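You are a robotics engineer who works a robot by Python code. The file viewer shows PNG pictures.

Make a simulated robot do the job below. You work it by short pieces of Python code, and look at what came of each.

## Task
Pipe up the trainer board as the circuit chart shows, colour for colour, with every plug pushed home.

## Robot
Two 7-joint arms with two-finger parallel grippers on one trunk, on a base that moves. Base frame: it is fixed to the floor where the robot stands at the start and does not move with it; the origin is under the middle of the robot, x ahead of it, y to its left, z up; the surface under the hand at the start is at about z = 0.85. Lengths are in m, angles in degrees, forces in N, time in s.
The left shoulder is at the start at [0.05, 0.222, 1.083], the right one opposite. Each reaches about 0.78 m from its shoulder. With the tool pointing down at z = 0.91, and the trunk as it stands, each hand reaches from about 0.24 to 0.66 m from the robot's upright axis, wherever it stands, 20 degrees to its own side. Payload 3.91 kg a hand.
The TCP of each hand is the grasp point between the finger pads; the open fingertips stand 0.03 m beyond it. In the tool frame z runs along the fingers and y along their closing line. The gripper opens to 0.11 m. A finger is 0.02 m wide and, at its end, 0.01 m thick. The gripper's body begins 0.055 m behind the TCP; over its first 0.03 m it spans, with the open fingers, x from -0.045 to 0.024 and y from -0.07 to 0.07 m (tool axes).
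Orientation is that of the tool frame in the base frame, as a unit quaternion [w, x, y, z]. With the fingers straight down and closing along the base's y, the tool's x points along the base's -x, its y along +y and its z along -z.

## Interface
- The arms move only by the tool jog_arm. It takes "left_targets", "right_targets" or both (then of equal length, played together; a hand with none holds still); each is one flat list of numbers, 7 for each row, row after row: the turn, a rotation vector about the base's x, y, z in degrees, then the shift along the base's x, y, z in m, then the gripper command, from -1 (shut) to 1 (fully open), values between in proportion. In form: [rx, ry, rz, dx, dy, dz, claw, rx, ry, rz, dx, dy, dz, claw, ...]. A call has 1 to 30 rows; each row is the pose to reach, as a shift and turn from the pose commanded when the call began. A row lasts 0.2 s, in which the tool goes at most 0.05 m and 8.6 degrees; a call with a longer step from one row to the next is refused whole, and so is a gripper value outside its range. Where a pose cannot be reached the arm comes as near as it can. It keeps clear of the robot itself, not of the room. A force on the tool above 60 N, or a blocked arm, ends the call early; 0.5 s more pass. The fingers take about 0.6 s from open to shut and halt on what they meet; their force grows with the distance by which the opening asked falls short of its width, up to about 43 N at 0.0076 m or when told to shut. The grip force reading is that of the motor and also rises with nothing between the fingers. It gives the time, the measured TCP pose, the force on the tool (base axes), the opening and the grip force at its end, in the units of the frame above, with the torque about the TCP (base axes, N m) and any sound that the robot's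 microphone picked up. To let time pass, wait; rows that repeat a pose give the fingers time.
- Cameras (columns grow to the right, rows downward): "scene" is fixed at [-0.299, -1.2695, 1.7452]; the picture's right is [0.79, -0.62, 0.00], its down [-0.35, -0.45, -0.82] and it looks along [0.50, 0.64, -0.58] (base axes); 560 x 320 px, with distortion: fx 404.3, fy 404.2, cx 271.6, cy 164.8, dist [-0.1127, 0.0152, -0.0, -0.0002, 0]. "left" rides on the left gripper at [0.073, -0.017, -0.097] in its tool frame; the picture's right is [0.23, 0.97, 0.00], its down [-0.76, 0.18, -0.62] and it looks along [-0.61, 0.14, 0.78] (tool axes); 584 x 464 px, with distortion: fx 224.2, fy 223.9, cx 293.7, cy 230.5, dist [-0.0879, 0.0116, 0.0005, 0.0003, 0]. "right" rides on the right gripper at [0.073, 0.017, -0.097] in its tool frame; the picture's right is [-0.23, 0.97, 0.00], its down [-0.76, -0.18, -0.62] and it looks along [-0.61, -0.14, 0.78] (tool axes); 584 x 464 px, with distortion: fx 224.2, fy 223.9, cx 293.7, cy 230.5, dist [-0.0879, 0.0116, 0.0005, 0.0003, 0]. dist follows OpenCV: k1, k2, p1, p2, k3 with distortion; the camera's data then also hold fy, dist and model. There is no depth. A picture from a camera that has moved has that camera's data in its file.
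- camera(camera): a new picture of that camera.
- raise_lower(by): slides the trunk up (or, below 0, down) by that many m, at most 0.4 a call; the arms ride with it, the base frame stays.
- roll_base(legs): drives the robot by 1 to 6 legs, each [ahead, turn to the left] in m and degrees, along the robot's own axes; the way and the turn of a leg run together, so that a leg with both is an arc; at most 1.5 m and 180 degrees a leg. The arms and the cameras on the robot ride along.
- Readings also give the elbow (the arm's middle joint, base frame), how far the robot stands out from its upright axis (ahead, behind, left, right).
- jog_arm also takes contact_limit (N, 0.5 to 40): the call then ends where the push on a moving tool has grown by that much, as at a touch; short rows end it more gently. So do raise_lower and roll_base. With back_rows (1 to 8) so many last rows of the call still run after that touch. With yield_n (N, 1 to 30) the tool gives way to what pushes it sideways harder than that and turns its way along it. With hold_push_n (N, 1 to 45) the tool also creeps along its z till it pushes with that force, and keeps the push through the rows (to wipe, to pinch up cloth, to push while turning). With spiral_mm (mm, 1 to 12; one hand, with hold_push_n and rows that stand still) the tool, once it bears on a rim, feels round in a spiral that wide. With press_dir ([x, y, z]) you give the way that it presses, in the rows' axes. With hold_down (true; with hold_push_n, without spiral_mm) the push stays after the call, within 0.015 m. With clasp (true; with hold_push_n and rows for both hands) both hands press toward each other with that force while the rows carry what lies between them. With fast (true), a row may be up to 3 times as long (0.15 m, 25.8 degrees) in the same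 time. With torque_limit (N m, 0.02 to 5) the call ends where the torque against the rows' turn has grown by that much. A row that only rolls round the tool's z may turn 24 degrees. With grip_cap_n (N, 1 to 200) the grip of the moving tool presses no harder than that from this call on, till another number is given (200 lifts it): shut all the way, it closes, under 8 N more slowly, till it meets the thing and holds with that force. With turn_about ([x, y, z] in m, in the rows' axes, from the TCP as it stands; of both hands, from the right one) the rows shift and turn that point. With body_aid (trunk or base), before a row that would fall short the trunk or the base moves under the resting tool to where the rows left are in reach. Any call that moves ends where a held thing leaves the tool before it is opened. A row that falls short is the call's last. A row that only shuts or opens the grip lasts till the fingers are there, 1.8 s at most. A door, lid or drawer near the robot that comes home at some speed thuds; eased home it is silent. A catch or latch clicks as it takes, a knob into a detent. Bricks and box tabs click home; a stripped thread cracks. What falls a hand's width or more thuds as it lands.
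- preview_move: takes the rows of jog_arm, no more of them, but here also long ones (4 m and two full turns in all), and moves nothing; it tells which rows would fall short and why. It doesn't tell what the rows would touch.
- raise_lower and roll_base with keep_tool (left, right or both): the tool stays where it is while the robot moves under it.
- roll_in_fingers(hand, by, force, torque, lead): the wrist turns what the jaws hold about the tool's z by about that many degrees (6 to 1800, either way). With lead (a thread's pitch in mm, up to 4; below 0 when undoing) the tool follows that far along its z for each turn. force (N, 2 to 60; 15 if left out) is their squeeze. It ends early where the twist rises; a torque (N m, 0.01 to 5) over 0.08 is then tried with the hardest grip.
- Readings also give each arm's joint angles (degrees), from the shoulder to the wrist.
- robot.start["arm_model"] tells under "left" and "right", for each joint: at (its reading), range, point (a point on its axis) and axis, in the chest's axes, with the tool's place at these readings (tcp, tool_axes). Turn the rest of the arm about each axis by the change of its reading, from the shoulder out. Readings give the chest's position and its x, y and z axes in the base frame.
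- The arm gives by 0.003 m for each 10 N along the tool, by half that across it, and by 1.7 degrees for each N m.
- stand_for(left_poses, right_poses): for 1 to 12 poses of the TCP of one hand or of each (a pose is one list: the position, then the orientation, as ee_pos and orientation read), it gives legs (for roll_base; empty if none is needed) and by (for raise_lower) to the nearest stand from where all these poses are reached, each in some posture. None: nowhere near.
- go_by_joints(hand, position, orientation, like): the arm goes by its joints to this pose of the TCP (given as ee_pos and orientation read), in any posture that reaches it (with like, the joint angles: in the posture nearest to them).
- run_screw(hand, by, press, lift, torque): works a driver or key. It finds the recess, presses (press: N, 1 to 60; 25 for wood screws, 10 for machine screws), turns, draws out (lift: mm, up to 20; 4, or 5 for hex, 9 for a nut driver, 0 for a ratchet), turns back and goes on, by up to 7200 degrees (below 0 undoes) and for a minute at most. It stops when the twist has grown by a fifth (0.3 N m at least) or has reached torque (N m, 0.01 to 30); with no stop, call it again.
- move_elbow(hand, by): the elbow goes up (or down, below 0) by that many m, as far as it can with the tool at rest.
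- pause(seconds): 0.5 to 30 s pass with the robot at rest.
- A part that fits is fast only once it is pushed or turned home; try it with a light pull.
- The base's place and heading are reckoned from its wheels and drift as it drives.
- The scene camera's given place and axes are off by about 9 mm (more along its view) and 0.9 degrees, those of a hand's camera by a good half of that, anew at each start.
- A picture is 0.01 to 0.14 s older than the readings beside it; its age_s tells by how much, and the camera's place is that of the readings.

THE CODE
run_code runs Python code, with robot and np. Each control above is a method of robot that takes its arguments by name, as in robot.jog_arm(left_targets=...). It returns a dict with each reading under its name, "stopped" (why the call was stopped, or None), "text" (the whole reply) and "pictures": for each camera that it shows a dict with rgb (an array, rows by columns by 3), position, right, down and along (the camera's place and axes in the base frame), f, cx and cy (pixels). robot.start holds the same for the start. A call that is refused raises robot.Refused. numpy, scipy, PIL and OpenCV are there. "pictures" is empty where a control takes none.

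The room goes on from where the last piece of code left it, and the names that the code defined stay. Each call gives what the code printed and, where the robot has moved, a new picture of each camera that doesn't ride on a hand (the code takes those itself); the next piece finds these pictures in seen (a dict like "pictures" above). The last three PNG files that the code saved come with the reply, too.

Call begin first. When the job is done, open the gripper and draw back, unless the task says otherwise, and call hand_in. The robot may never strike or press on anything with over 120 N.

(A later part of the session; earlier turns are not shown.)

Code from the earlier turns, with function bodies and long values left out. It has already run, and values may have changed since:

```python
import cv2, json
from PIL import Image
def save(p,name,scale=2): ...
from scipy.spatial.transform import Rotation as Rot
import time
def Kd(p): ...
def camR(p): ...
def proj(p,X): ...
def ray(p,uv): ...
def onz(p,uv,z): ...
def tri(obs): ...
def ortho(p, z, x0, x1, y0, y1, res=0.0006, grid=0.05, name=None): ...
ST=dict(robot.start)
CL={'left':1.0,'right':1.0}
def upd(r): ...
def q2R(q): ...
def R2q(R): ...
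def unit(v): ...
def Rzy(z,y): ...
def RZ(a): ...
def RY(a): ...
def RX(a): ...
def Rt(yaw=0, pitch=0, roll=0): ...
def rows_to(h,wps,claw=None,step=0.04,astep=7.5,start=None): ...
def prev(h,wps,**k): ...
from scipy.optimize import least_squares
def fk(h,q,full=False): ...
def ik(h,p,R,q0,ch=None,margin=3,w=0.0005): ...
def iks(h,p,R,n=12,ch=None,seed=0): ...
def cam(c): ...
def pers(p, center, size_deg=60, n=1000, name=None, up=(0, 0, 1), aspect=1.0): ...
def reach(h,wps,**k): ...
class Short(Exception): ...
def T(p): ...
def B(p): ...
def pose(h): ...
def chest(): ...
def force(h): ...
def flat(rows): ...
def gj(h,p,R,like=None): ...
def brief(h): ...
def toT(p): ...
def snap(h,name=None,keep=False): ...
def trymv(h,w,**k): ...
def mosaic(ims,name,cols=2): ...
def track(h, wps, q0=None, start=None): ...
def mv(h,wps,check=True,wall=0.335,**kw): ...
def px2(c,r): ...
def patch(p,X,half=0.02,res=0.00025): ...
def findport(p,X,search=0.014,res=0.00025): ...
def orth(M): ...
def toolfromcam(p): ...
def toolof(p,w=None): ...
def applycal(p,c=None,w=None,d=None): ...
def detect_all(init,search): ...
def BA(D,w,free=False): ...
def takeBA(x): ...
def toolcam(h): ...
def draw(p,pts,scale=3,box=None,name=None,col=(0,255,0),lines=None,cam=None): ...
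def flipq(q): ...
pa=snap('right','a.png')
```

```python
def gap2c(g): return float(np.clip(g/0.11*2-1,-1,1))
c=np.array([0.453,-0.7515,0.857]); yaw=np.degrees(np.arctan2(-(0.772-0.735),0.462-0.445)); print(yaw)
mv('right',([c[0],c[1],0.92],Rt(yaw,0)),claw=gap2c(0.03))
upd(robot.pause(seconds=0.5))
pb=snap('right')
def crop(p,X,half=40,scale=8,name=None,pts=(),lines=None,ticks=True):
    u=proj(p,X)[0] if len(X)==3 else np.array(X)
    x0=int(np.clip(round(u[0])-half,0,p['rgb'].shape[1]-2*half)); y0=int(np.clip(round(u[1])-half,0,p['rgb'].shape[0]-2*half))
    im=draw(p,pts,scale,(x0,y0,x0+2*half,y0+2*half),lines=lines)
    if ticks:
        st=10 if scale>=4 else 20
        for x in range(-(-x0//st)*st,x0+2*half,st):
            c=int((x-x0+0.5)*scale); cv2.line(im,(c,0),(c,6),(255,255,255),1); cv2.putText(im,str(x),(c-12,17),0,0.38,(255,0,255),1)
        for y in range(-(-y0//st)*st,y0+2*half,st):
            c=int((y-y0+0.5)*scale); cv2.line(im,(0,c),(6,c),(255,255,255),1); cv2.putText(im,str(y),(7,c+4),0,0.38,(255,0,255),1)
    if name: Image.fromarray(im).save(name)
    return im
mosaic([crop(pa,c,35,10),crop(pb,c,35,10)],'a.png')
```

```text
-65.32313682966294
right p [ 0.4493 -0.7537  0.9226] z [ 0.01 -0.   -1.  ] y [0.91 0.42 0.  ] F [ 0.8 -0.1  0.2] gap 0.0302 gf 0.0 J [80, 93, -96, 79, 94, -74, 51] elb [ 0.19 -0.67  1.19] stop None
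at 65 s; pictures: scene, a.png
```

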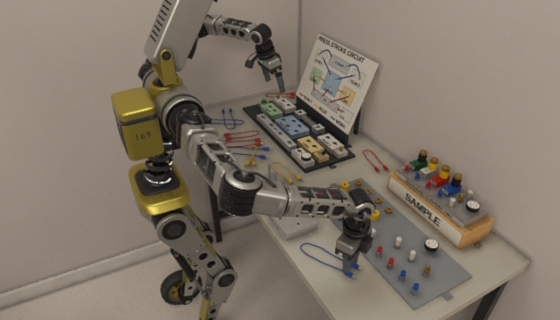

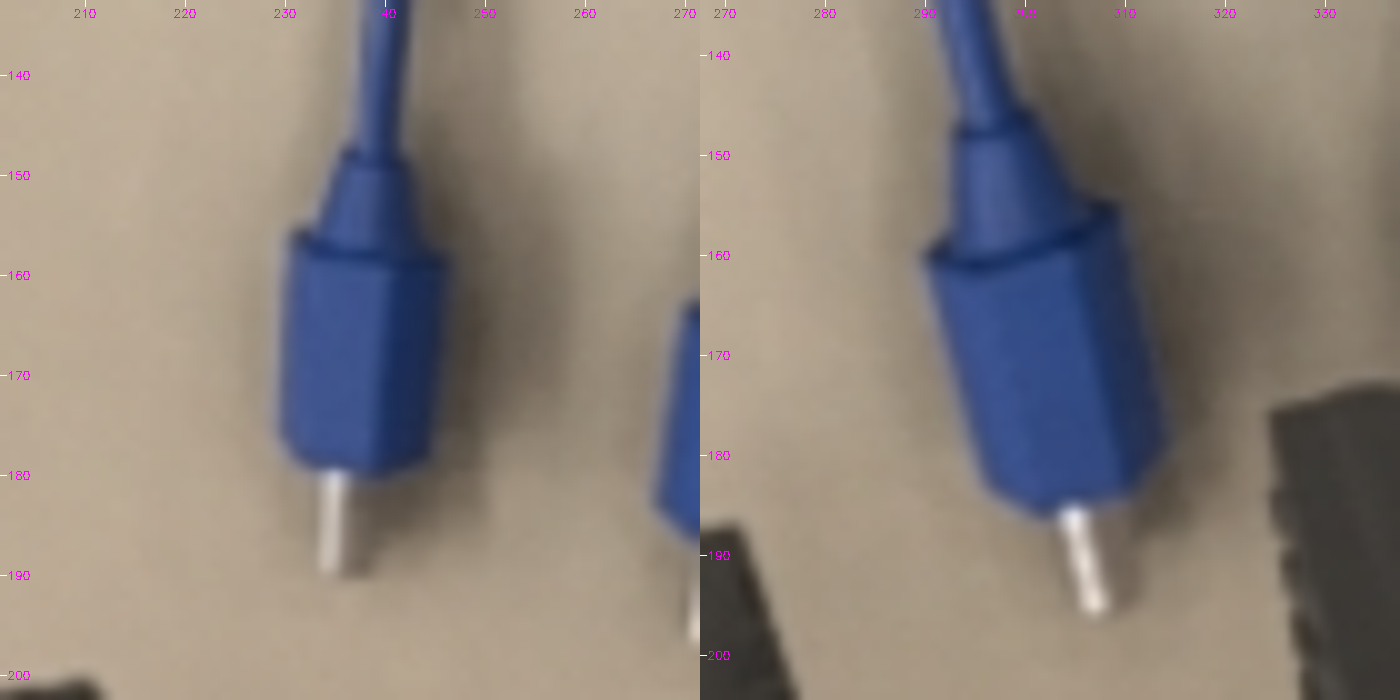

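```python
from scipy.spatial import ConvexHull
DIM=dict(L=0.021,R=0.008,Lb=0.010,r1=0.0052,r2=0.003,Ls=0.012,rs=0.0025)
def chroma(rgb,col):
    f=rgb.astype(np.float32); R,G,Bl=f[...,0],f[...,1],f[...,2]; s=R+G+Bl+20
    if col=='b': return (Bl-R)/s
    if col=='r': return (R-np.maximum(G,Bl))/s
    if col=='y': return (np.minimum(R,G*1.25)-Bl)/s
CT={'b':(-0.03,0.17),'r':(0.10,0.36),'y':(0.16,0.40)}
def alpha(rgb,col):
    lo,hi=CT[col]; return np.clip((chroma(rgb,col)-lo)/(hi-lo),0,1)
def frame(d,ref=None):
    d=unit(d); ref=np.array([0,0,1.]) if ref is None else np.array(ref,float)
    if abs(ref@d)>0.95: ref=np.array([1.,0,0])
    a=unit(ref-d*(ref@d)); return np.c_[a,np.cross(d,a),d]
def ringp(c,F,s,r,n,ph=0):
    t=ph+np.arange(n)*2*np.pi/n
    return c+s*F[:,2]+r*(np.outer(np.cos(t),F[:,0])+np.outer(np.sin(t),F[:,1]))
def parts(c,F,D=None):
    D=D or DIM; L=D['L']
    return [np.r_[ringp(c,F,L/2,D['R'],6),ringp(c,F,-L/2,D['R'],6)],
            np.r_[ringp(c,F,-L/2,D['r1'],12),ringp(c,F,-L/2-D['Lb'],D['r2'],12)],
            np.r_[ringp(c,F,L/2,D['rs'],10),ringp(c,F,L/2+D['Ls'],D['rs'],10)]]
def sdist(uv,pix):
    e=ConvexHull(uv,qhull_options='QJ').equations; return (pix@e[:,:2].T+e[:,2]).max(1)
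def fingerboxes(tp,tR,gap):
    out=[]
    for s in (1,-1):
        pts=np.array([[x,s*(gap/2+y),z] for x in(-0.01,0.01) for y,z in((0,0.03),(0.009,0.03),(0,-0.055),(0.016,-0.055),(0.016,0.0))])
        out.append(tp+pts@tR.T)
    return out
def fitplug(views,col,c0,F0,occ=None,dims=False,prior=(0.01,0.5),fixz=None,blur=0.45,levels=(2.0,1.0)):
    # views: pictures; occ: per view list of convex point sets which may hide the plug
    c=np.array(c0,float); F=np.array(F0,float); D=dict(DIM); keys=['L','R','Lb','r1','r2']
    for lv in levels:
        data=[]
        for i,p in enumerate(views):
            P_=parts(c,F,D); uv=proj(p,np.r_[P_[0],P_[1]]); m=3+3*lv
            x0,y0=np.maximum(np.floor(uv.min(0)-m).astype(int),0); x1,y1=np.minimum(np.ceil(uv.max(0)+m).astype(int),[p['rgb'].shape[1],p['rgb'].shape[0]])
            if x1<=x0 or y1<=y0: continue
            A=alpha(p['rgb'],col)
            X,Y=np.meshgrid(np.arange(x0,x1),np.arange(y0,y1)); pix=np.c_[X.ravel(),Y.ravel()].astype(float); a=A[y0:y1,x0:x1].ravel()
            sd=np.minimum(sdist(proj(p,P_[0]),pix),sdist(proj(p,P_[1]),pix)); w=(sd<m).astype(float)
            hose=np.r_[ringp(c,F,-D['L']/2-D['Lb']-0.0005,0.003,8),ringp(c,F,-D['L']/2-D['Lb']-0.02,0.007,8)]
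            w[(sdist(proj(p,hose),pix)<0.5)&(sd>-0.0)&(a>0.2)]=0
            if occ and occ[i] is not None:
                for o in occ[i]:
                    u=proj(p,o)
                    if (u>-9e3).all(): w[(sdist(u,pix)<0.8)&(a<0.75)]=0
            k=w>0; data.append((p,pix[k],a[k]))
        def unpack(x):
            DD=dict(D)
            if dims:
                for k,v in zip(keys,x[6:]): DD[k]=D[k]+v
            return c+x[:3],F@Rot.from_rotvec(x[3:6]*50).as_matrix(),DD
        def f(x):
            cc,FF,DD=unpack(x); P_=parts(cc,FF,DD); res=[]
            for p,pix,a in data:
                sd=np.minimum(sdist(proj(p,P_[0]),pix),sdist(proj(p,P_[1]),pix))
                res.append(1/(1+np.exp(np.clip(sd/(blur*lv),-30,30)))-a)
            pr=np.array(prior[0])*np.ones(3)
            res.append((cc-c0)/pr); res.append((FF[:,2]-np.array(F0)[:,2])/prior[1]); res.append(x[5:6]*5)
            if fixz is not None: res.append([(cc[2]-fixz)/0.0002,FF[2,2]/0.03])
            return np.concatenate(res)
        n=11 if dims else 6
        def jac(x):
            f0=f(x); return np.stack([(f(x+np.eye(n)[i]*2e-5)-f0)/2e-5 for i in range(n)],1)
        s=least_squares(f,np.zeros(n),jac=jac,x_scale=0.001,max_nfev=25,loss='soft_l1',f_scale=0.4)
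        c,F,D=unpack(s.x)
    return dict(c=c,F=F,d=F[:,2],D=D,err=np.sqrt(np.mean(s.fun**2)))
def pluglines(c,F,D=None):
    P_=parts(c,F,D); L=[]
    for k,Q in enumerate(P_):
        n=len(Q)//2
        L.append(np.r_[Q[:n],Q[:1]]); L.append(np.r_[Q[n:],Q[n:n+1]])
        if k==0: L+=[Q[[i,i+n]] for i in range(n)]
    return L
def showfit(views,r,half=32,scale=7,name='a.png',extra=()):
    ims=[crop(p,r['c'],half,scale,lines=pluglines(r['c'],r['F'],r.get('D'))) for p in views]
    mosaic(ims+list(extra),name,min(4,len(ims)+len(extra)))
d0=[np.cos(np.radians(yaw)),np.sin(np.radians(yaw)),0]
t=time.time()
r=fitplug([pa,pb],'b',c,frame(d0)@RZ(30),dims=True); print(r,time.time()-t)
showfit([pa,pb],r,scale=10)
print(tri([(pa,(236,189.8)),(pb,(308.3,195))]),tri([(pa,(239.5,148)),(pb,(296.5,146.5))]))
```

```text
{'c': array([ 0.45325467, -0.75448408,  0.84988034]), 'F': array([[-0.47716815, -0.76150504,  0.43865776],
       [-0.23774122, -0.36868136, -0.89863962],
       [ 0.84604354, -0.53308924, -0.00511813]]), 'd': array([ 0.43865776, -0.89863962, -0.00511813]), 'D': {'L': np.float64(0.019695671773080667), 'R': np.float64(0.007631618967354525), 'Lb': np.float64(0.020632217884125982), 'r1': np.float64(0.0053443143115551725), 'r2': np.float64(9.720055822393571e-05), 'Ls': 0.012, 'rs': 0.0025}, 'err': np.float64(0.08483375930991634)} 0.9605066776275635
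(array([ 0.46273157, -0.77349487,  0.85227185]), [array([-0.5,  0.4]), array([ 0.3, -0.7])]) (array([ 0.44503665, -0.73745672,  0.8498876 ]), [array([-0.4,  0.5]), array([ 0.2, -0.8])])
at 65 s; pictures: a.png
```

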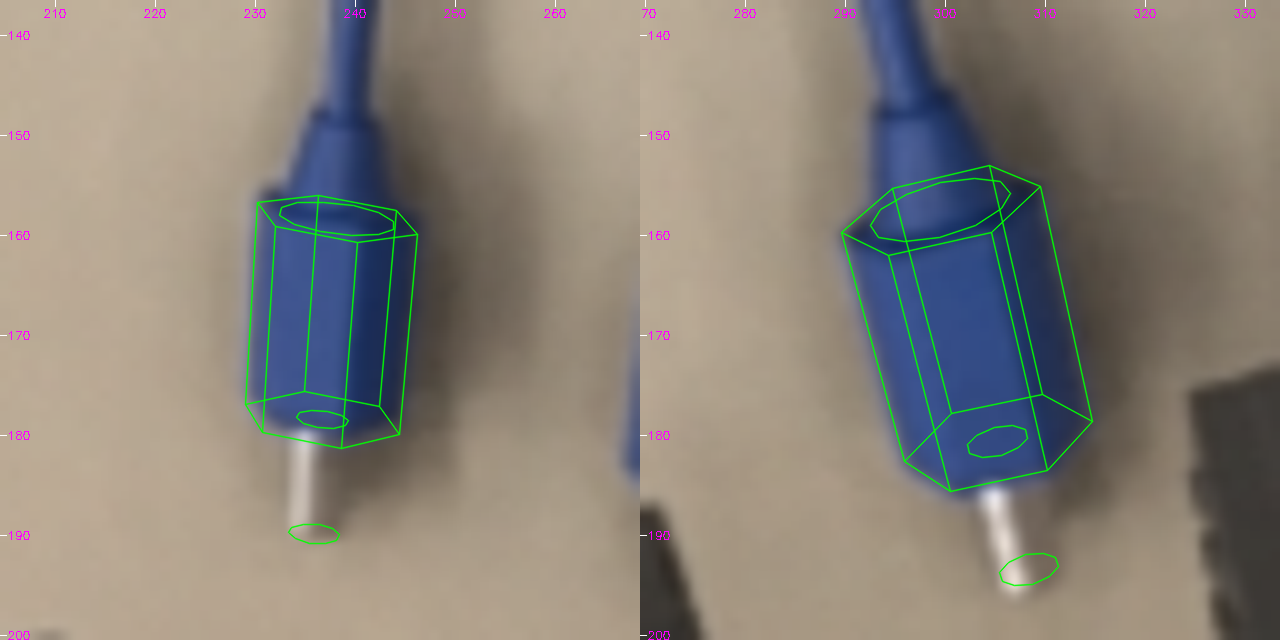

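```python
DIM.update(L=0.020,R=0.0075,Lb=0.009,r1=0.005,r2=0.0032,Ls=0.012)
c=r['c'].copy(); yaw=np.degrees(np.arctan2(r['d'][1],r['d'][0]))
def pavg(h):
    p=snap(h); return toolof(p)
mv('right',([c[0],c[1],0.895],Rt(yaw,0)),claw=gap2c(0.028))
print(pavg('right')[0])
r_=mv('right',([c[0],c[1],0.868],Rt(yaw,0)),step=0.003,contact_limit=3)
print(r_['text']); print(pavg('right')[0])
snap('right','a.png');
```

```text
right p [ 0.4529 -0.7544  0.8936] z [ 0. -0. -1.] y [0.9  0.44 0.  ] F [-0.4 -0.3 -0.3] gap 0.028 gf 0.2 J [77, 90, -98, 76, 95, -69, 49] elb [ 0.2  -0.67  1.19] stop None
[ 0.45283124 -0.75413439  0.89469902]
right p [ 0.4546 -0.755   0.8803] z [-0. -0. -1.] y [ 0.9   0.44 -0.  ] F [-0.9  0.3 -0.1] gap 0.028 gf 0.0 J [75, 89, -99, 74, 96, -67, 48] elb [ 0.2  -0.66  1.18] stop stopped in row 7 (right hand): the force on the tool changed by as much as was asked; the commanded pose now lies on the row's line, as far along as the tool got
time_s: 68.3
left_ee_pos: [0.5874, -0.127, 1.1206]
left_orientation: [0.129, 0.087, 0.988, -0.013]
left_ft_force: [0.2, 1.0, -0.9]
left_moment: [-0.01, 0.04, 0.02]
left_finger_gap: 0.11
left_grasp_force: 0.0
left_joint angles: [116.0, 34.4, -101.9, 100.7, 98.1, -82.8, 64.8]
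left_elbow: [0.44, 0.152, 1.2989]
right_ee_pos: [0.3123, -0.8241, 0.8803]
right_orientation: [0.0, 0.603, 0.798, -0.001]
right_ft_force: [-0.8, 0.5, -0.1]
right_moment: [0.0, 0.01, -0.01]
right_finger_gap: 0.028
right_grasp_force: 0.0
right_joint angles: [74.9, 88.9, -98.8, 74.3, 96.5, -66.9, 48.2]
right_elbow: [0.0823, -0.6897, 1.1822]
right joints allow a turn about the tool's z of: [120.0, -220.0]
trunk travel left (down, up): [-0.432, 0.05]
robot x, y, heading: [0.0985, -0.1656, -9.5]
stands out: [0.503, 0.293, 0.439, 0.659]
chest position: [0.0977, -0.1652, 1.1913]
chest axes: [[0.9849, -0.1731, 0.0], [0.1731, 0.9849, -0.0001], [0.0, 0.0001, 1.0]]
stops so far: 1
stopped in row 7 (right hand): the force on the tool changed by as much as was asked; the commanded pose now lies on the row's line, as far along as the tool got
[ 0.45377302 -0.75502107  0.88013256]
at 68 s; pictures: scene, a.png
```

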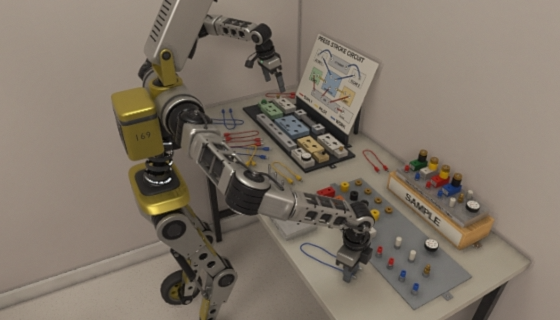

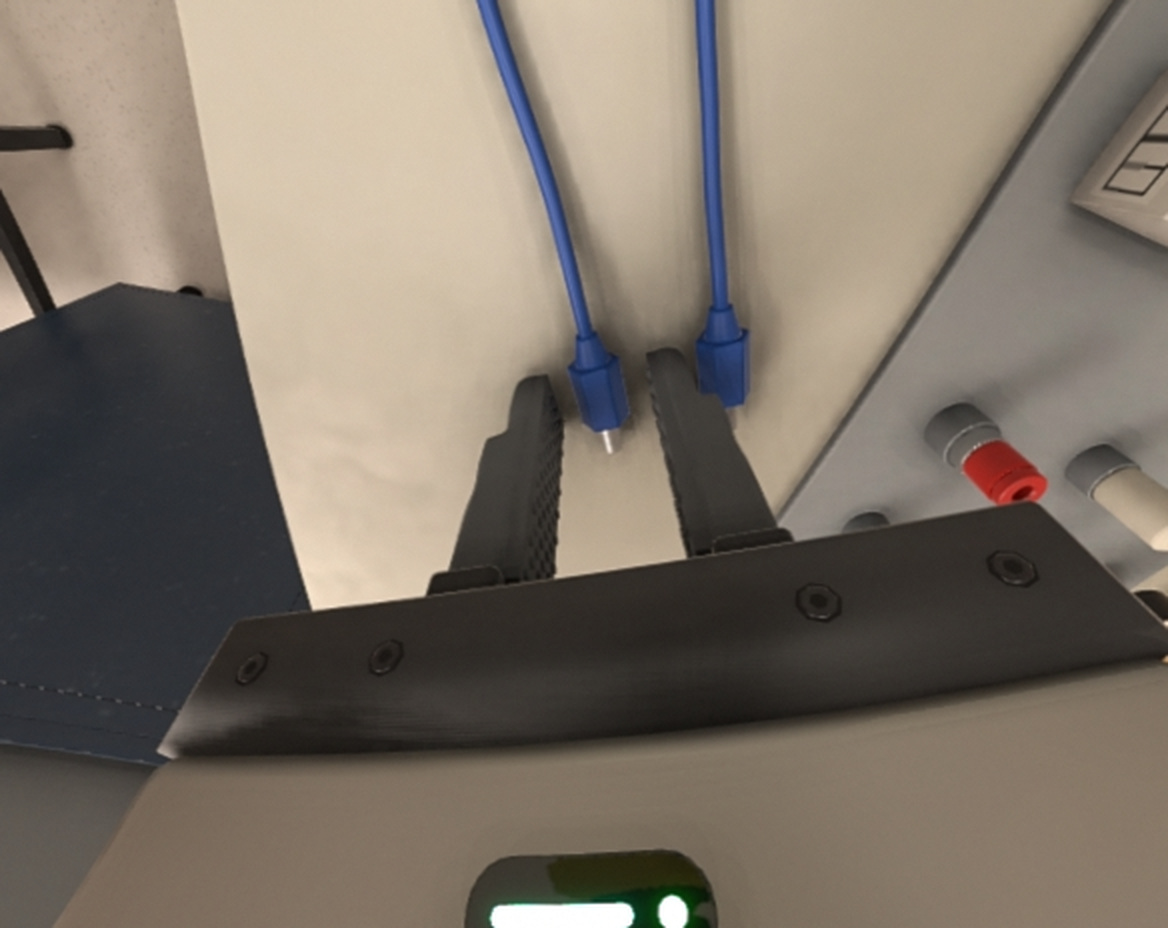

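```python
ZT=0.850
def grip(h,claw,n=1,**kw):
    CL[h]=claw
    r=upd(robot.jog_arm(**{h+'_targets':[0,0,0,0,0,0,claw]*n},**kw)); brief(h); return r
def rel(h,d,R=None,**kw):
    p,Rr=pose(h); return mv(h,(p+np.array(d),Rr if R is None else R),**kw)
rel('right',[-0.0005,0.003,0.0012],check=False)
grip('right',-1,2)
rel('right',[0,0.02,0.10],step=0.02)
s1=snap('scene'); p1=snap('right')
rel('right',[0,0.04,0.12],step=0.02)
s2=snap('scene'); p2=snap('right')
mosaic([crop(s1,(330,240),60,6),crop(s2,(330,230),60,6),p1['rgb'],p2['rgb']],'a.png')
```

```text
right p [ 0.4531 -0.7529  0.8813] z [-0. -0. -1.] y [ 0.9   0.44 -0.  ] F [-0.6  0.2 -0.6] gap 0.028 gf 0.2 J [75, 89, -99, 76, 96, -67, 49] elb [ 0.2  -0.67  1.18] stop None
right p [ 0.4531 -0.7529  0.8813] z [-0. -0. -1.] y [ 0.9   0.44 -0.  ] F [ 1.  -0.5  1.2] gap 0.0135 gf 43.4 J [75, 89, -99, 76, 96, -67, 49] elb [ 0.2  -0.67  1.18] stop None
right p [ 0.4527 -0.7314  0.9831] z [ 0. -0. -1.] y [ 0.9   0.44 -0.  ] F [ 0.9  0.2 -0.7] gap 0.0135 gf 43.3 J [82, 95, -86, 86, 91, -86, 54] elb [ 0.17 -0.67  1.2 ] stop None
right p [ 0.4539 -0.6938  1.1013] z [ 0. -0. -1.] y [0.9  0.44 0.  ] F [-0.5  0.   0.4] gap 0.0135 gf 42.5 J [90, 93, -70, 91, 90, -109, 62] elb [ 0.18 -0.66  1.2 ] stop None
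at 73 s; pictures: scene, a.png
```

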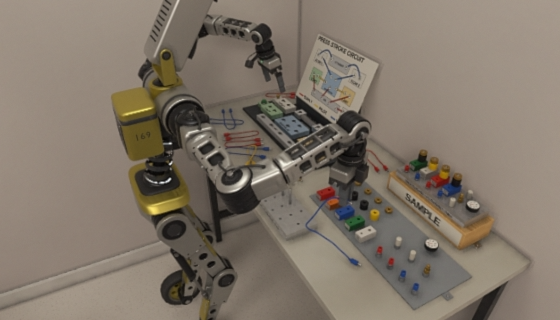

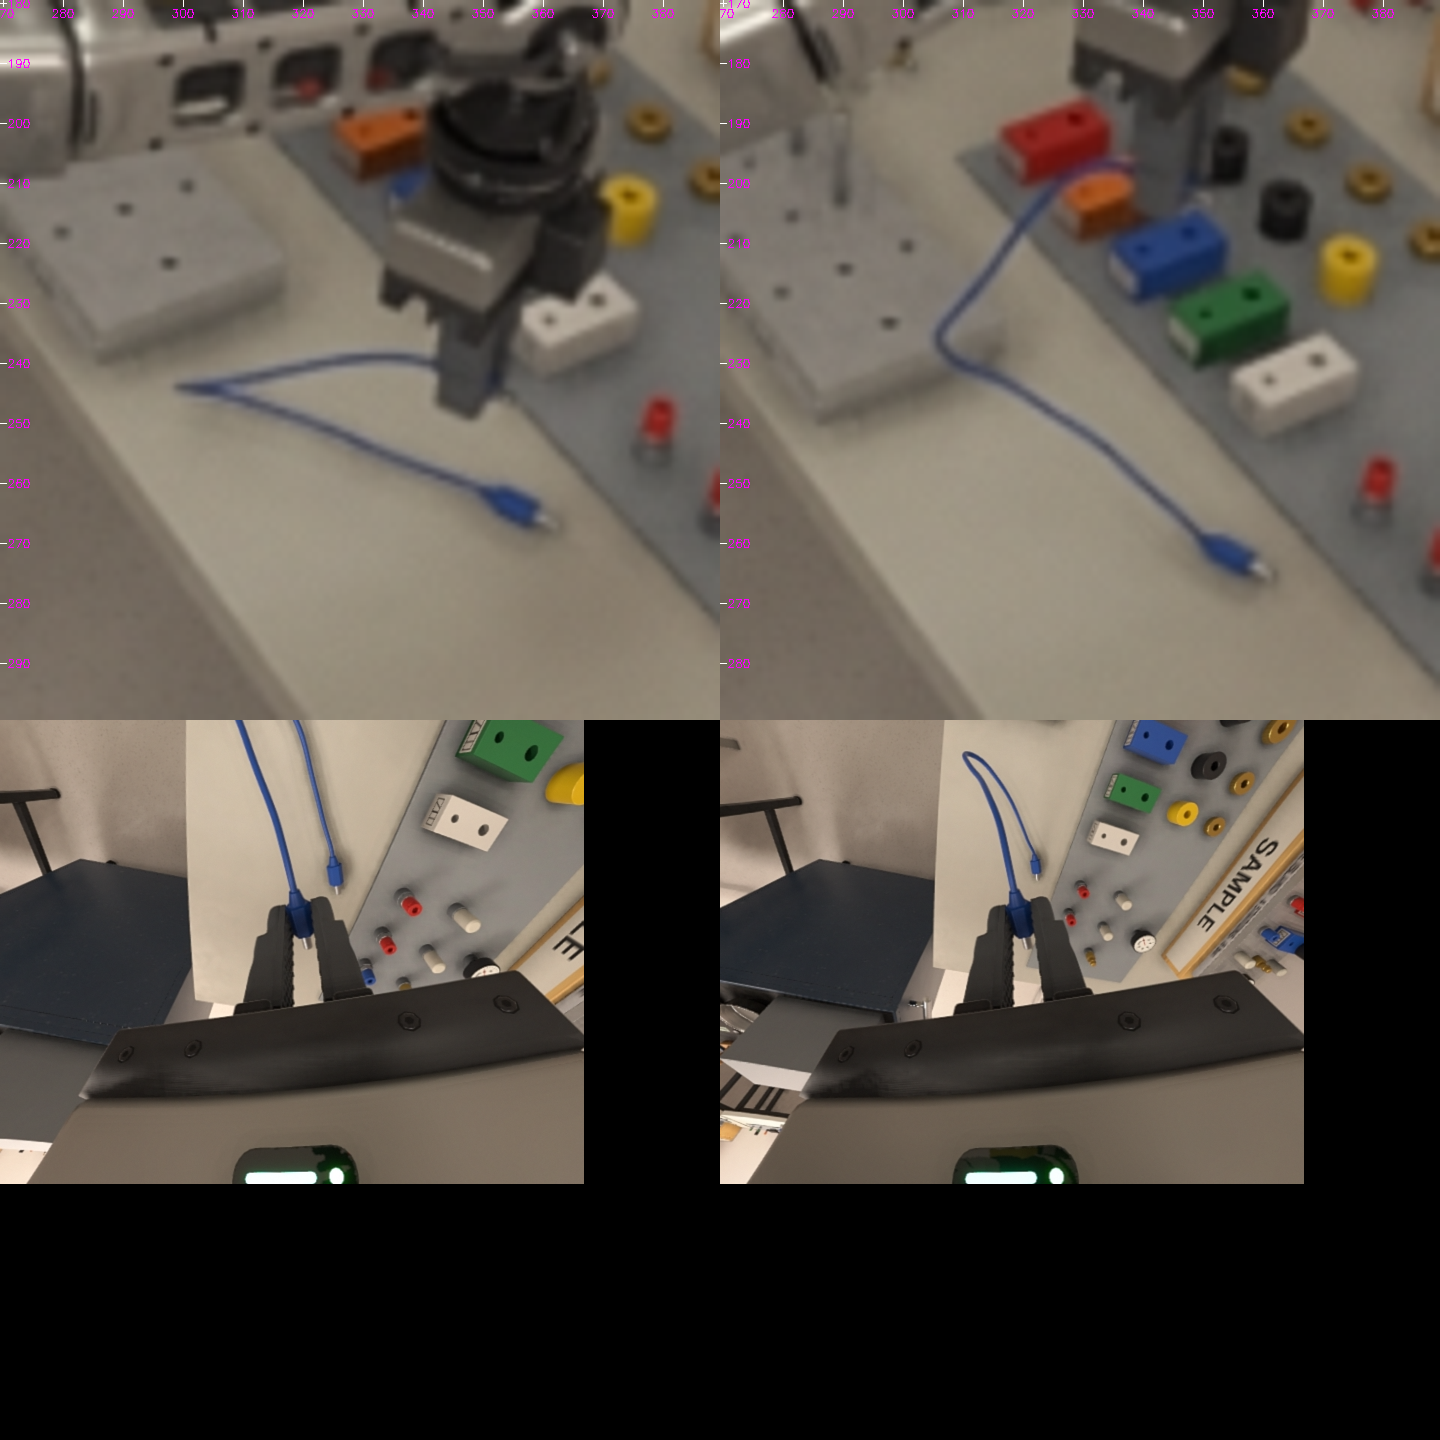

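```python
mv('right',([0.48,-0.72,1.18],Rt(-64,40)),step=0.02,astep=4)
s1=snap('scene'); p1=snap('right')
mv('right',([0.50,-0.72,1.27],Rt(-64,65)),step=0.02,astep=4)
ims=[]
for i in range(3):
    upd(robot.pause(seconds=0.5)); s2=snap('scene'); ims.append(crop(s2,(345,200),70,4))
mosaic([crop(s1,(345,200),70,4)]+ims,'a.png',4)
snap('right','b.png');
```

```text
right p [ 0.48   -0.7177  1.1797] z [ 0.28 -0.58 -0.77] y [0.9  0.44 0.  ] F [ 0.3 -0.5  0.2] gap 0.0135 gf 43.5 J [91, 94, -64, 109, 59, -104, 67] elb [ 0.18 -0.66  1.2 ] stop None
right p [ 0.5004 -0.7233  1.2712] z [ 0.4  -0.81 -0.42] y [0.9  0.44 0.  ] F [0.4 0.2 0.1] gap 0.0135 gf 42.5 J [92, 89, -58, 112, 35, -104, 63] elb [ 0.2  -0.67  1.2 ] stop None
at 80 s; pictures: scene, b.png
```

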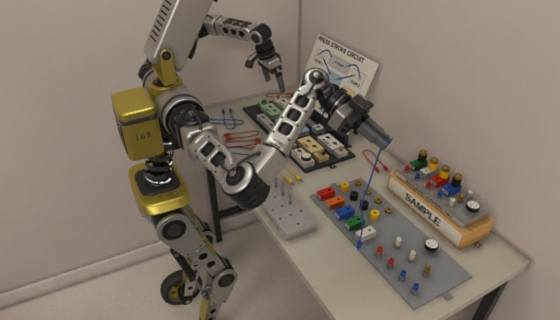

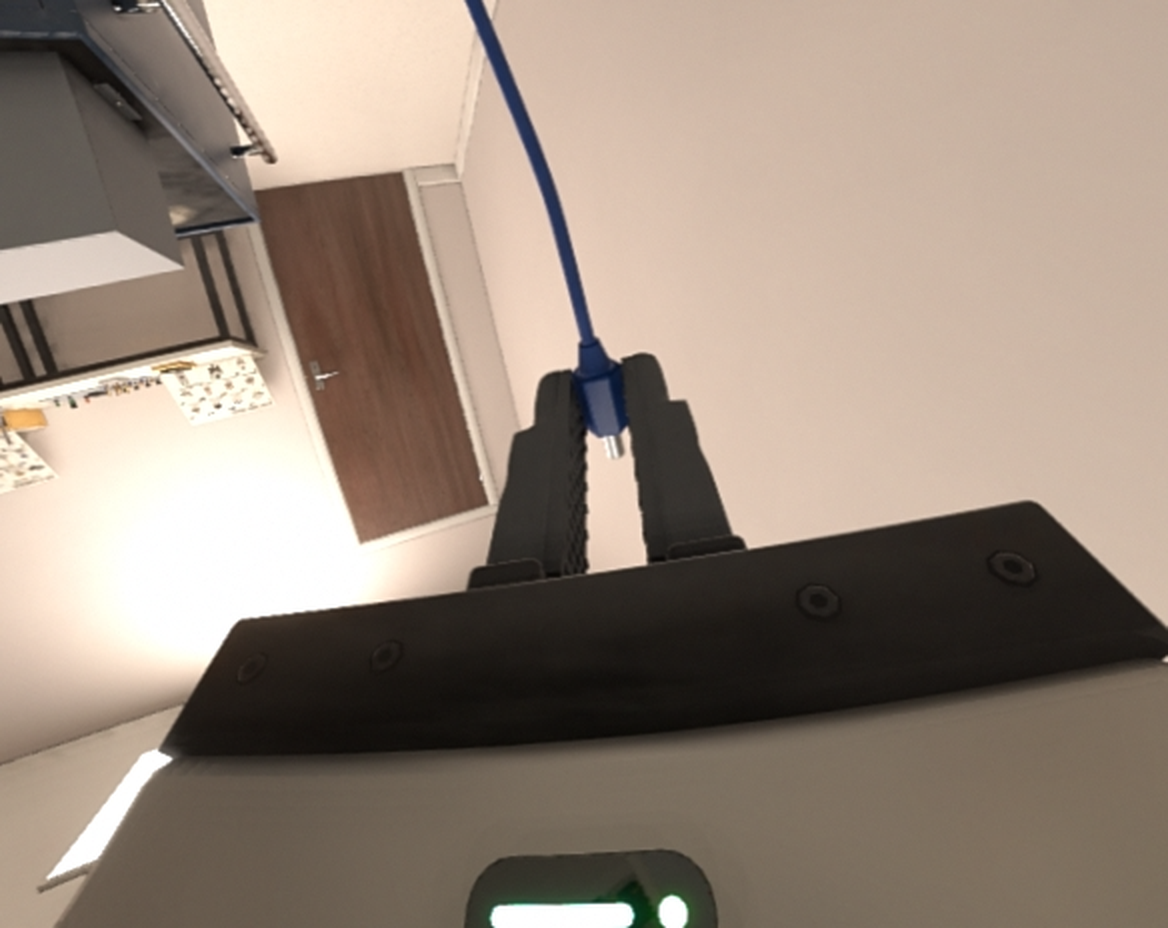

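View /workdir/runs/start0/a.png

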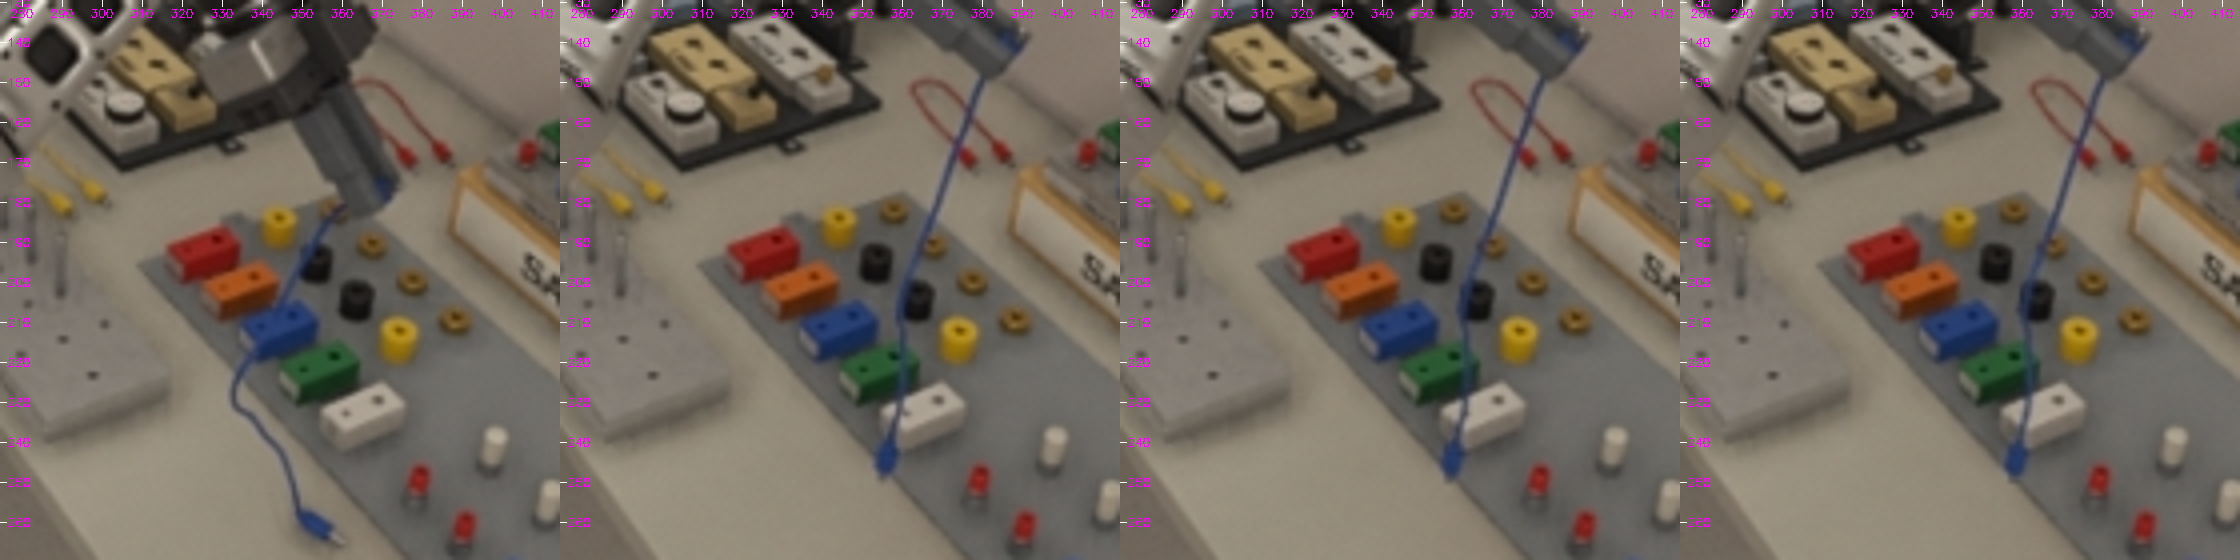

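```python
CL['left']=gap2c(0.04)
mv('left',([0.58,0.05,1.06],Rt(-40,25)))
mv('right',[([0.54,-0.66,1.37],Rt(-45,75)),([0.58,-0.42,1.38],Rt(-5,75)),([0.57,-0.15,1.38],Rt(25,75))],step=0.025,astep=4)
upd(robot.pause(seconds=2))
v1=snap('left','a.png')
```

```text
left p [0.5808 0.0529 1.0594] z [ 0.33 -0.27 -0.9 ] y [ 0.64  0.77 -0.  ] F [ 0.1  0.2 -0.5] gap 0.04 gf 0.1 J [107, 60, -102, 115, 92, -64, 16] elb [0.33 0.32 1.23] stop None
right p [ 0.5702 -0.1474  1.3814] z [ 0.87  0.41 -0.26] y [-0.43  0.9  -0.01] F [0.9 0.1 0.7] gap 0.0135 gf 43.3 J [106, 23, -55, 112, 52, -88, 58] elb [ 0.45 -0.47  1.28] stop None
at 90 s; pictures: scene, a.png
```

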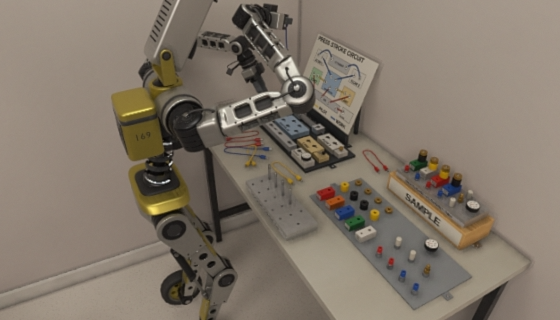

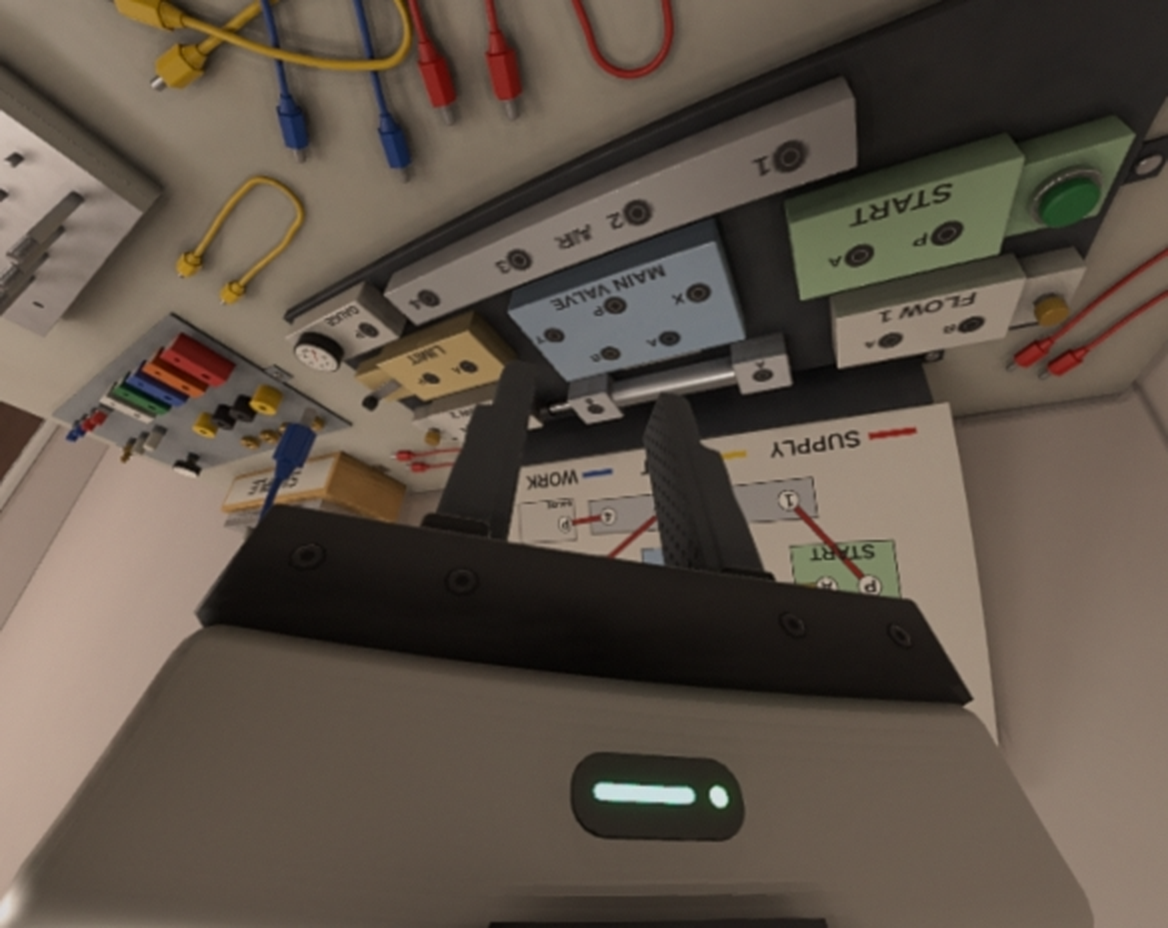

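```python
def ray_near_vertical(p,uv,xy):
    d=ray(p,uv)[0]; t=((np.array(xy)-p['position'][:2])@d[:2])/(d[:2]@d[:2]); return p['position']+t*d
pr,Rr=pose('right'); top=pr+Rr@[0,0,0.024]
g=ray_near_vertical(v1,(146,222),top[:2]); print(top,g)
PG=np.array([0.0,0,0.024])   # plug centre in the tool frame for the plugging grip
AL=35
def hd(yaw): return np.array([np.cos(np.radians(yaw)),np.sin(np.radians(yaw)),0])
def at(c,yaw,back=0,up=0,pitch=AL):
    R=Rt(yaw,pitch); return np.array(c)-R@PG-back*hd(yaw)+[0,0,up],R
mv('left',at(g,-5,0.06,0.0,45)); upd(robot.pause(seconds=0.5)); v2=snap('left')
mv('left',[at(g,-40,0.08),at(g,-70,0.06)]); upd(robot.pause(seconds=0.5)); v3=snap('left')
mosaic([v2['rgb'],v3['rgb']],'a.png')
```

```text
[ 0.5910125  -0.13807113  1.37509973] [ 0.58523626 -0.14045612  1.01899154]
left p [ 0.5072 -0.1361  1.0368] z [ 0.71 -0.05 -0.71] y [0.08 1.   0.  ] F [ 0.2 -0.5  0.6] gap 0.04 gf 0.1 J [100, 16, -102, 130, 49, -93, 112] elb [0.46 0.14 1.24] stop None
left p [ 0.5597 -0.0731  1.0399] z [ 0.2  -0.54 -0.82] y [0.94 0.34 0.  ] F [ 0.8  0.3 -1.1] gap 0.04 gf 0.0 J [102, 47, -104, 115, 98, -47, -5] elb [0.39 0.28 1.23] stop None
at 97 s; pictures: scene, a.png
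```

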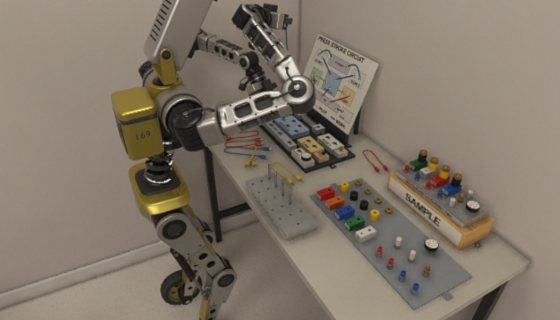

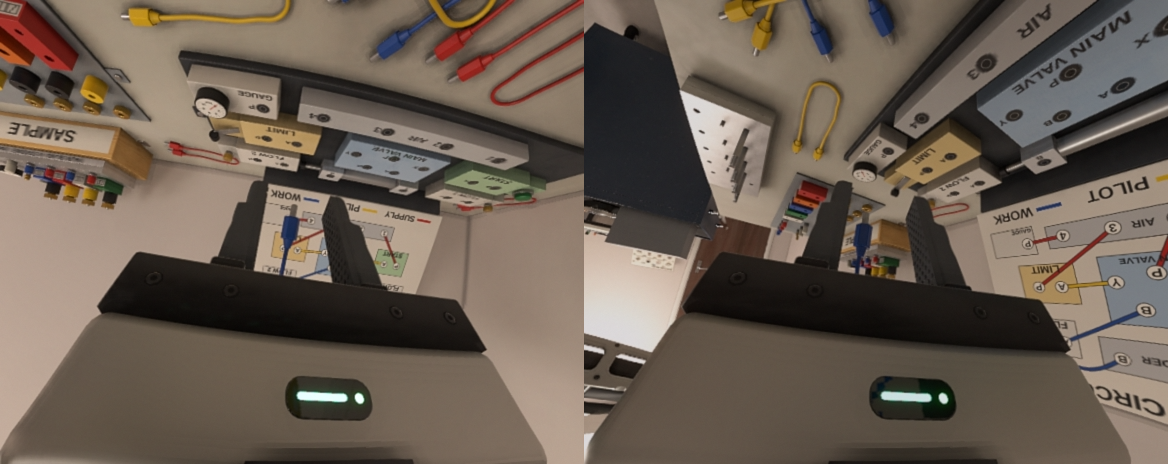

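```python
def blob(p,X,col,rad=22):
    # centre of the thick coloured blob near the projection of X
    u=proj(p,X)[0]; A=alpha(p['rgb'],col); dist=np.linalg.norm(np.array(X)-p['position'])
    rpx=p['f']*0.006/dist
    S=cv2.GaussianBlur(A,(0,0),rpx*0.9)
    yy,xx=np.mgrid[:A.shape[0],:A.shape[1]]; S=S*(np.hypot(xx-u[0],yy-u[1])<rad)
    y,x=np.unravel_index(S.argmax(),S.shape); return (x,y),S[y,x]
def locate(views,col,g,d=(0,0,-1),rad=22,occ=None):
    o=[(p,blob(p,g,col,rad)[0]) for p in views]
    c0,e=tri(o)
    best=None
    for ph in (0,30):
        r=fitplug(views,col,c0,frame(d)@RZ(ph),occ=occ)
        if best is None or r['err']<best['err']: best=r
    print('plug',np.round(best['c'],4),'d',np.round(best['d'],3),'tilt %.1f'%np.degrees(np.arccos(-best['d'][2])),'err %.3f'%best['err'])
    return best
r=locate([v2,v3],'b',g)
showfit([v1,v2,v3],r,half=26,scale=9)
```

```text
plug [ 0.5784 -0.136   1.0267] d [-0.047  0.037 -0.998] tilt 3.4 err 0.181
at 97 s; pictures: a.png
```

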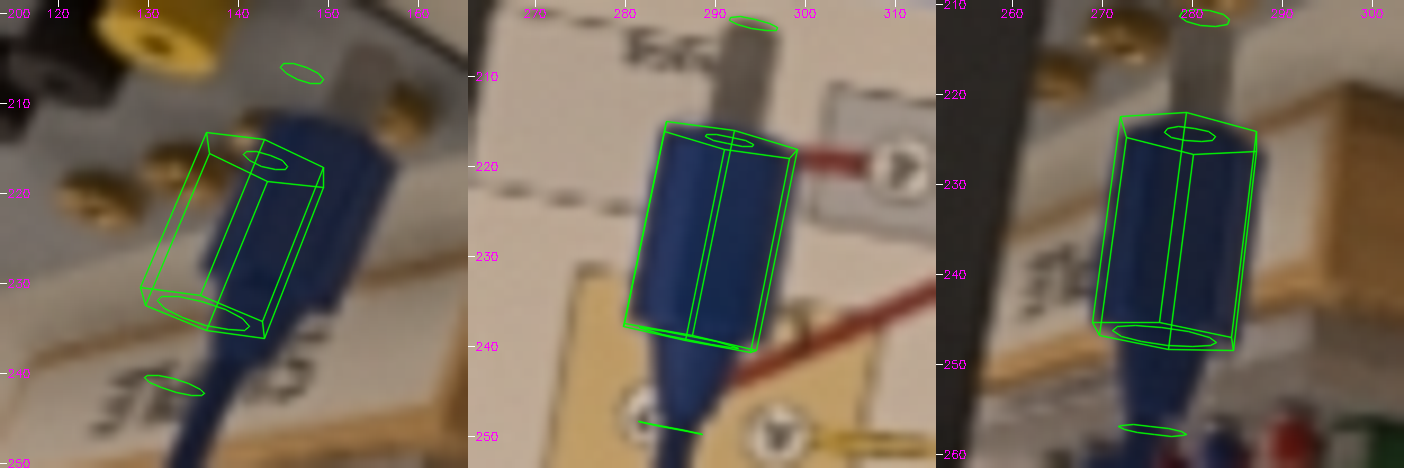

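```python
DIM.update(rs=0.003,R=0.0077)
def cent(p,X,col,half=14):
    u=np.round(proj(p,X)[0]).astype(int); A=alpha(p['rgb'],col)[u[1]-8:u[1]+8,u[0]-half:u[0]+half]
    return u[0]-half+(A.sum(0)*np.arange(2*half)).sum()/A.sum()
for i in range(12):
    rr=upd(robot.pause(seconds=0.5)); p=snap('left'); print(rr['time_s'],round(cent(p,r['c'],'b'),2),end=' | ')
ch=chroma(p['rgb'],'b'); print(np.round(ch[235,262:295],2))
```

```text
100.5 277.97 | 101.3 277.95 | 102.0 277.94 | 102.8 277.95 | 103.5 277.94 | 104.2 277.92 | 104.9 277.92 | 105.7 277.97 | 106.4 277.95 | 107.1 277.97 | 107.8 277.95 | 108.6 277.9 | [-0.16 -0.15 -0.14 -0.12 -0.1  -0.09 -0.07 -0.04  0.02  0.18  0.29  0.31
  0.32  0.26  0.23  0.22  0.22  0.22  0.21  0.21  0.22  0.22  0.15  0.11
  0.02 -0.04 -0.06 -0.07 -0.08 -0.08 -0.09 -0.13 -0.19]
at 109 s; pictures: scene
```

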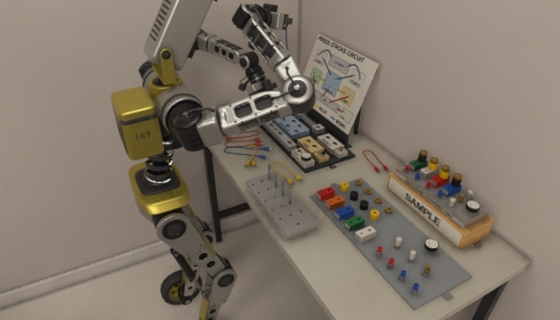

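```python
PG=np.array([0.005,0,0.0255]); DG=np.array([np.sin(np.radians(AL)),0,np.cos(np.radians(AL))])
def alignR(a,b):
    a=unit(a); b=unit(b); v=np.cross(a,b); s=np.linalg.norm(v)
    return np.eye(3) if s<1e-9 else Rot.from_rotvec(v/s*np.arctan2(s,a@b)).as_matrix()
def gpose(c,d,yaw,back=0):
    A=alignR([0,0,-1],d); R=A@Rt(yaw,AL)
    return np.array(c)-R@PG-back*(A@hd(yaw)),R
def fine(h,p,R,n=2,tol=0.0008,**kw):
    # go to a pose and trim with the averaged reading
    for i in range(n):
        a,Ra=pavg(h)
        if i>0 and np.linalg.norm(a-p)<tol and np.degrees(Rot.from_matrix(R@Ra.T).magnitude())<0.6: break
        rows=rows_to(h,[(p,R)],start=(a,Ra),step=kw.get('step',0.02),astep=5)
        r=upd(robot.jog_arm(**{h+'_targets':flat(rows+[rows[-1]])}))
        if r['stopped']: print('STOP',r['stopped']); break
    a,Ra=pavg(h); print('fine err',np.round((a-p)*1000,1),'deg %.2f'%np.degrees(Rot.from_matrix(R@Ra.T).magnitude()))
def intool(p,r):
    tp,tR=toolof(p); return tR.T@(r['c']-tp),tR.T@r['d']
v3=p; r=locate([v2,v3],'b',r['c'])
mv('left',gpose(r['c'],r['d'],-70,0.02),step=0.02)
v4=snap('left')
fine('left',*gpose(r['c'],r['d'],-70))
upd(robot.pause(seconds=0.5)); v5=snap('left')
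def occ_of(p): 
    tp,tR=toolof(p); return fingerboxes(tp,tR,ST[p['h']+'_finger_gap'])
r5=fitplug([v5],'b',r['c'],r['F'],occ=[occ_of(v5)]); print(intool(v5,r),intool(v5,r5))
mosaic([crop(v4,r['c'],40,7,lines=pluglines(r['c'],r['F'])),crop(v5,r['c'],40,7,lines=pluglines(r['c'],r['F'])),crop(v5,r['c'],40,7,lines=pluglines(r5['c'],r5['F']))],'a.png',3)
```

```text
plug [ 0.5783 -0.136   1.0268] d [-0.037  0.016 -0.999] tilt 2.3 err 0.192
left p [ 0.5661 -0.1093  1.0487] z [ 0.17 -0.53 -0.83] y [ 0.94  0.34 -0.03] F [ 0.3  0.2 -0.3] gap 0.04 gf 0.1 J [104, 39, -103, 110, 102, -49, -2] elb [0.41 0.25 1.24] stop None
fine err [-0.   0.   1.5] deg 0.17
(array([ 0.00590348, -0.00011528,  0.02680552]), array([5.75595185e-01, 2.73582289e-04, 8.17734742e-01])) (array([-0.00276515,  0.00225589,  0.04144949]), array([0.55071126, 0.03402616, 0.834002  ]))
at 116 s; pictures: scene, a.png
```

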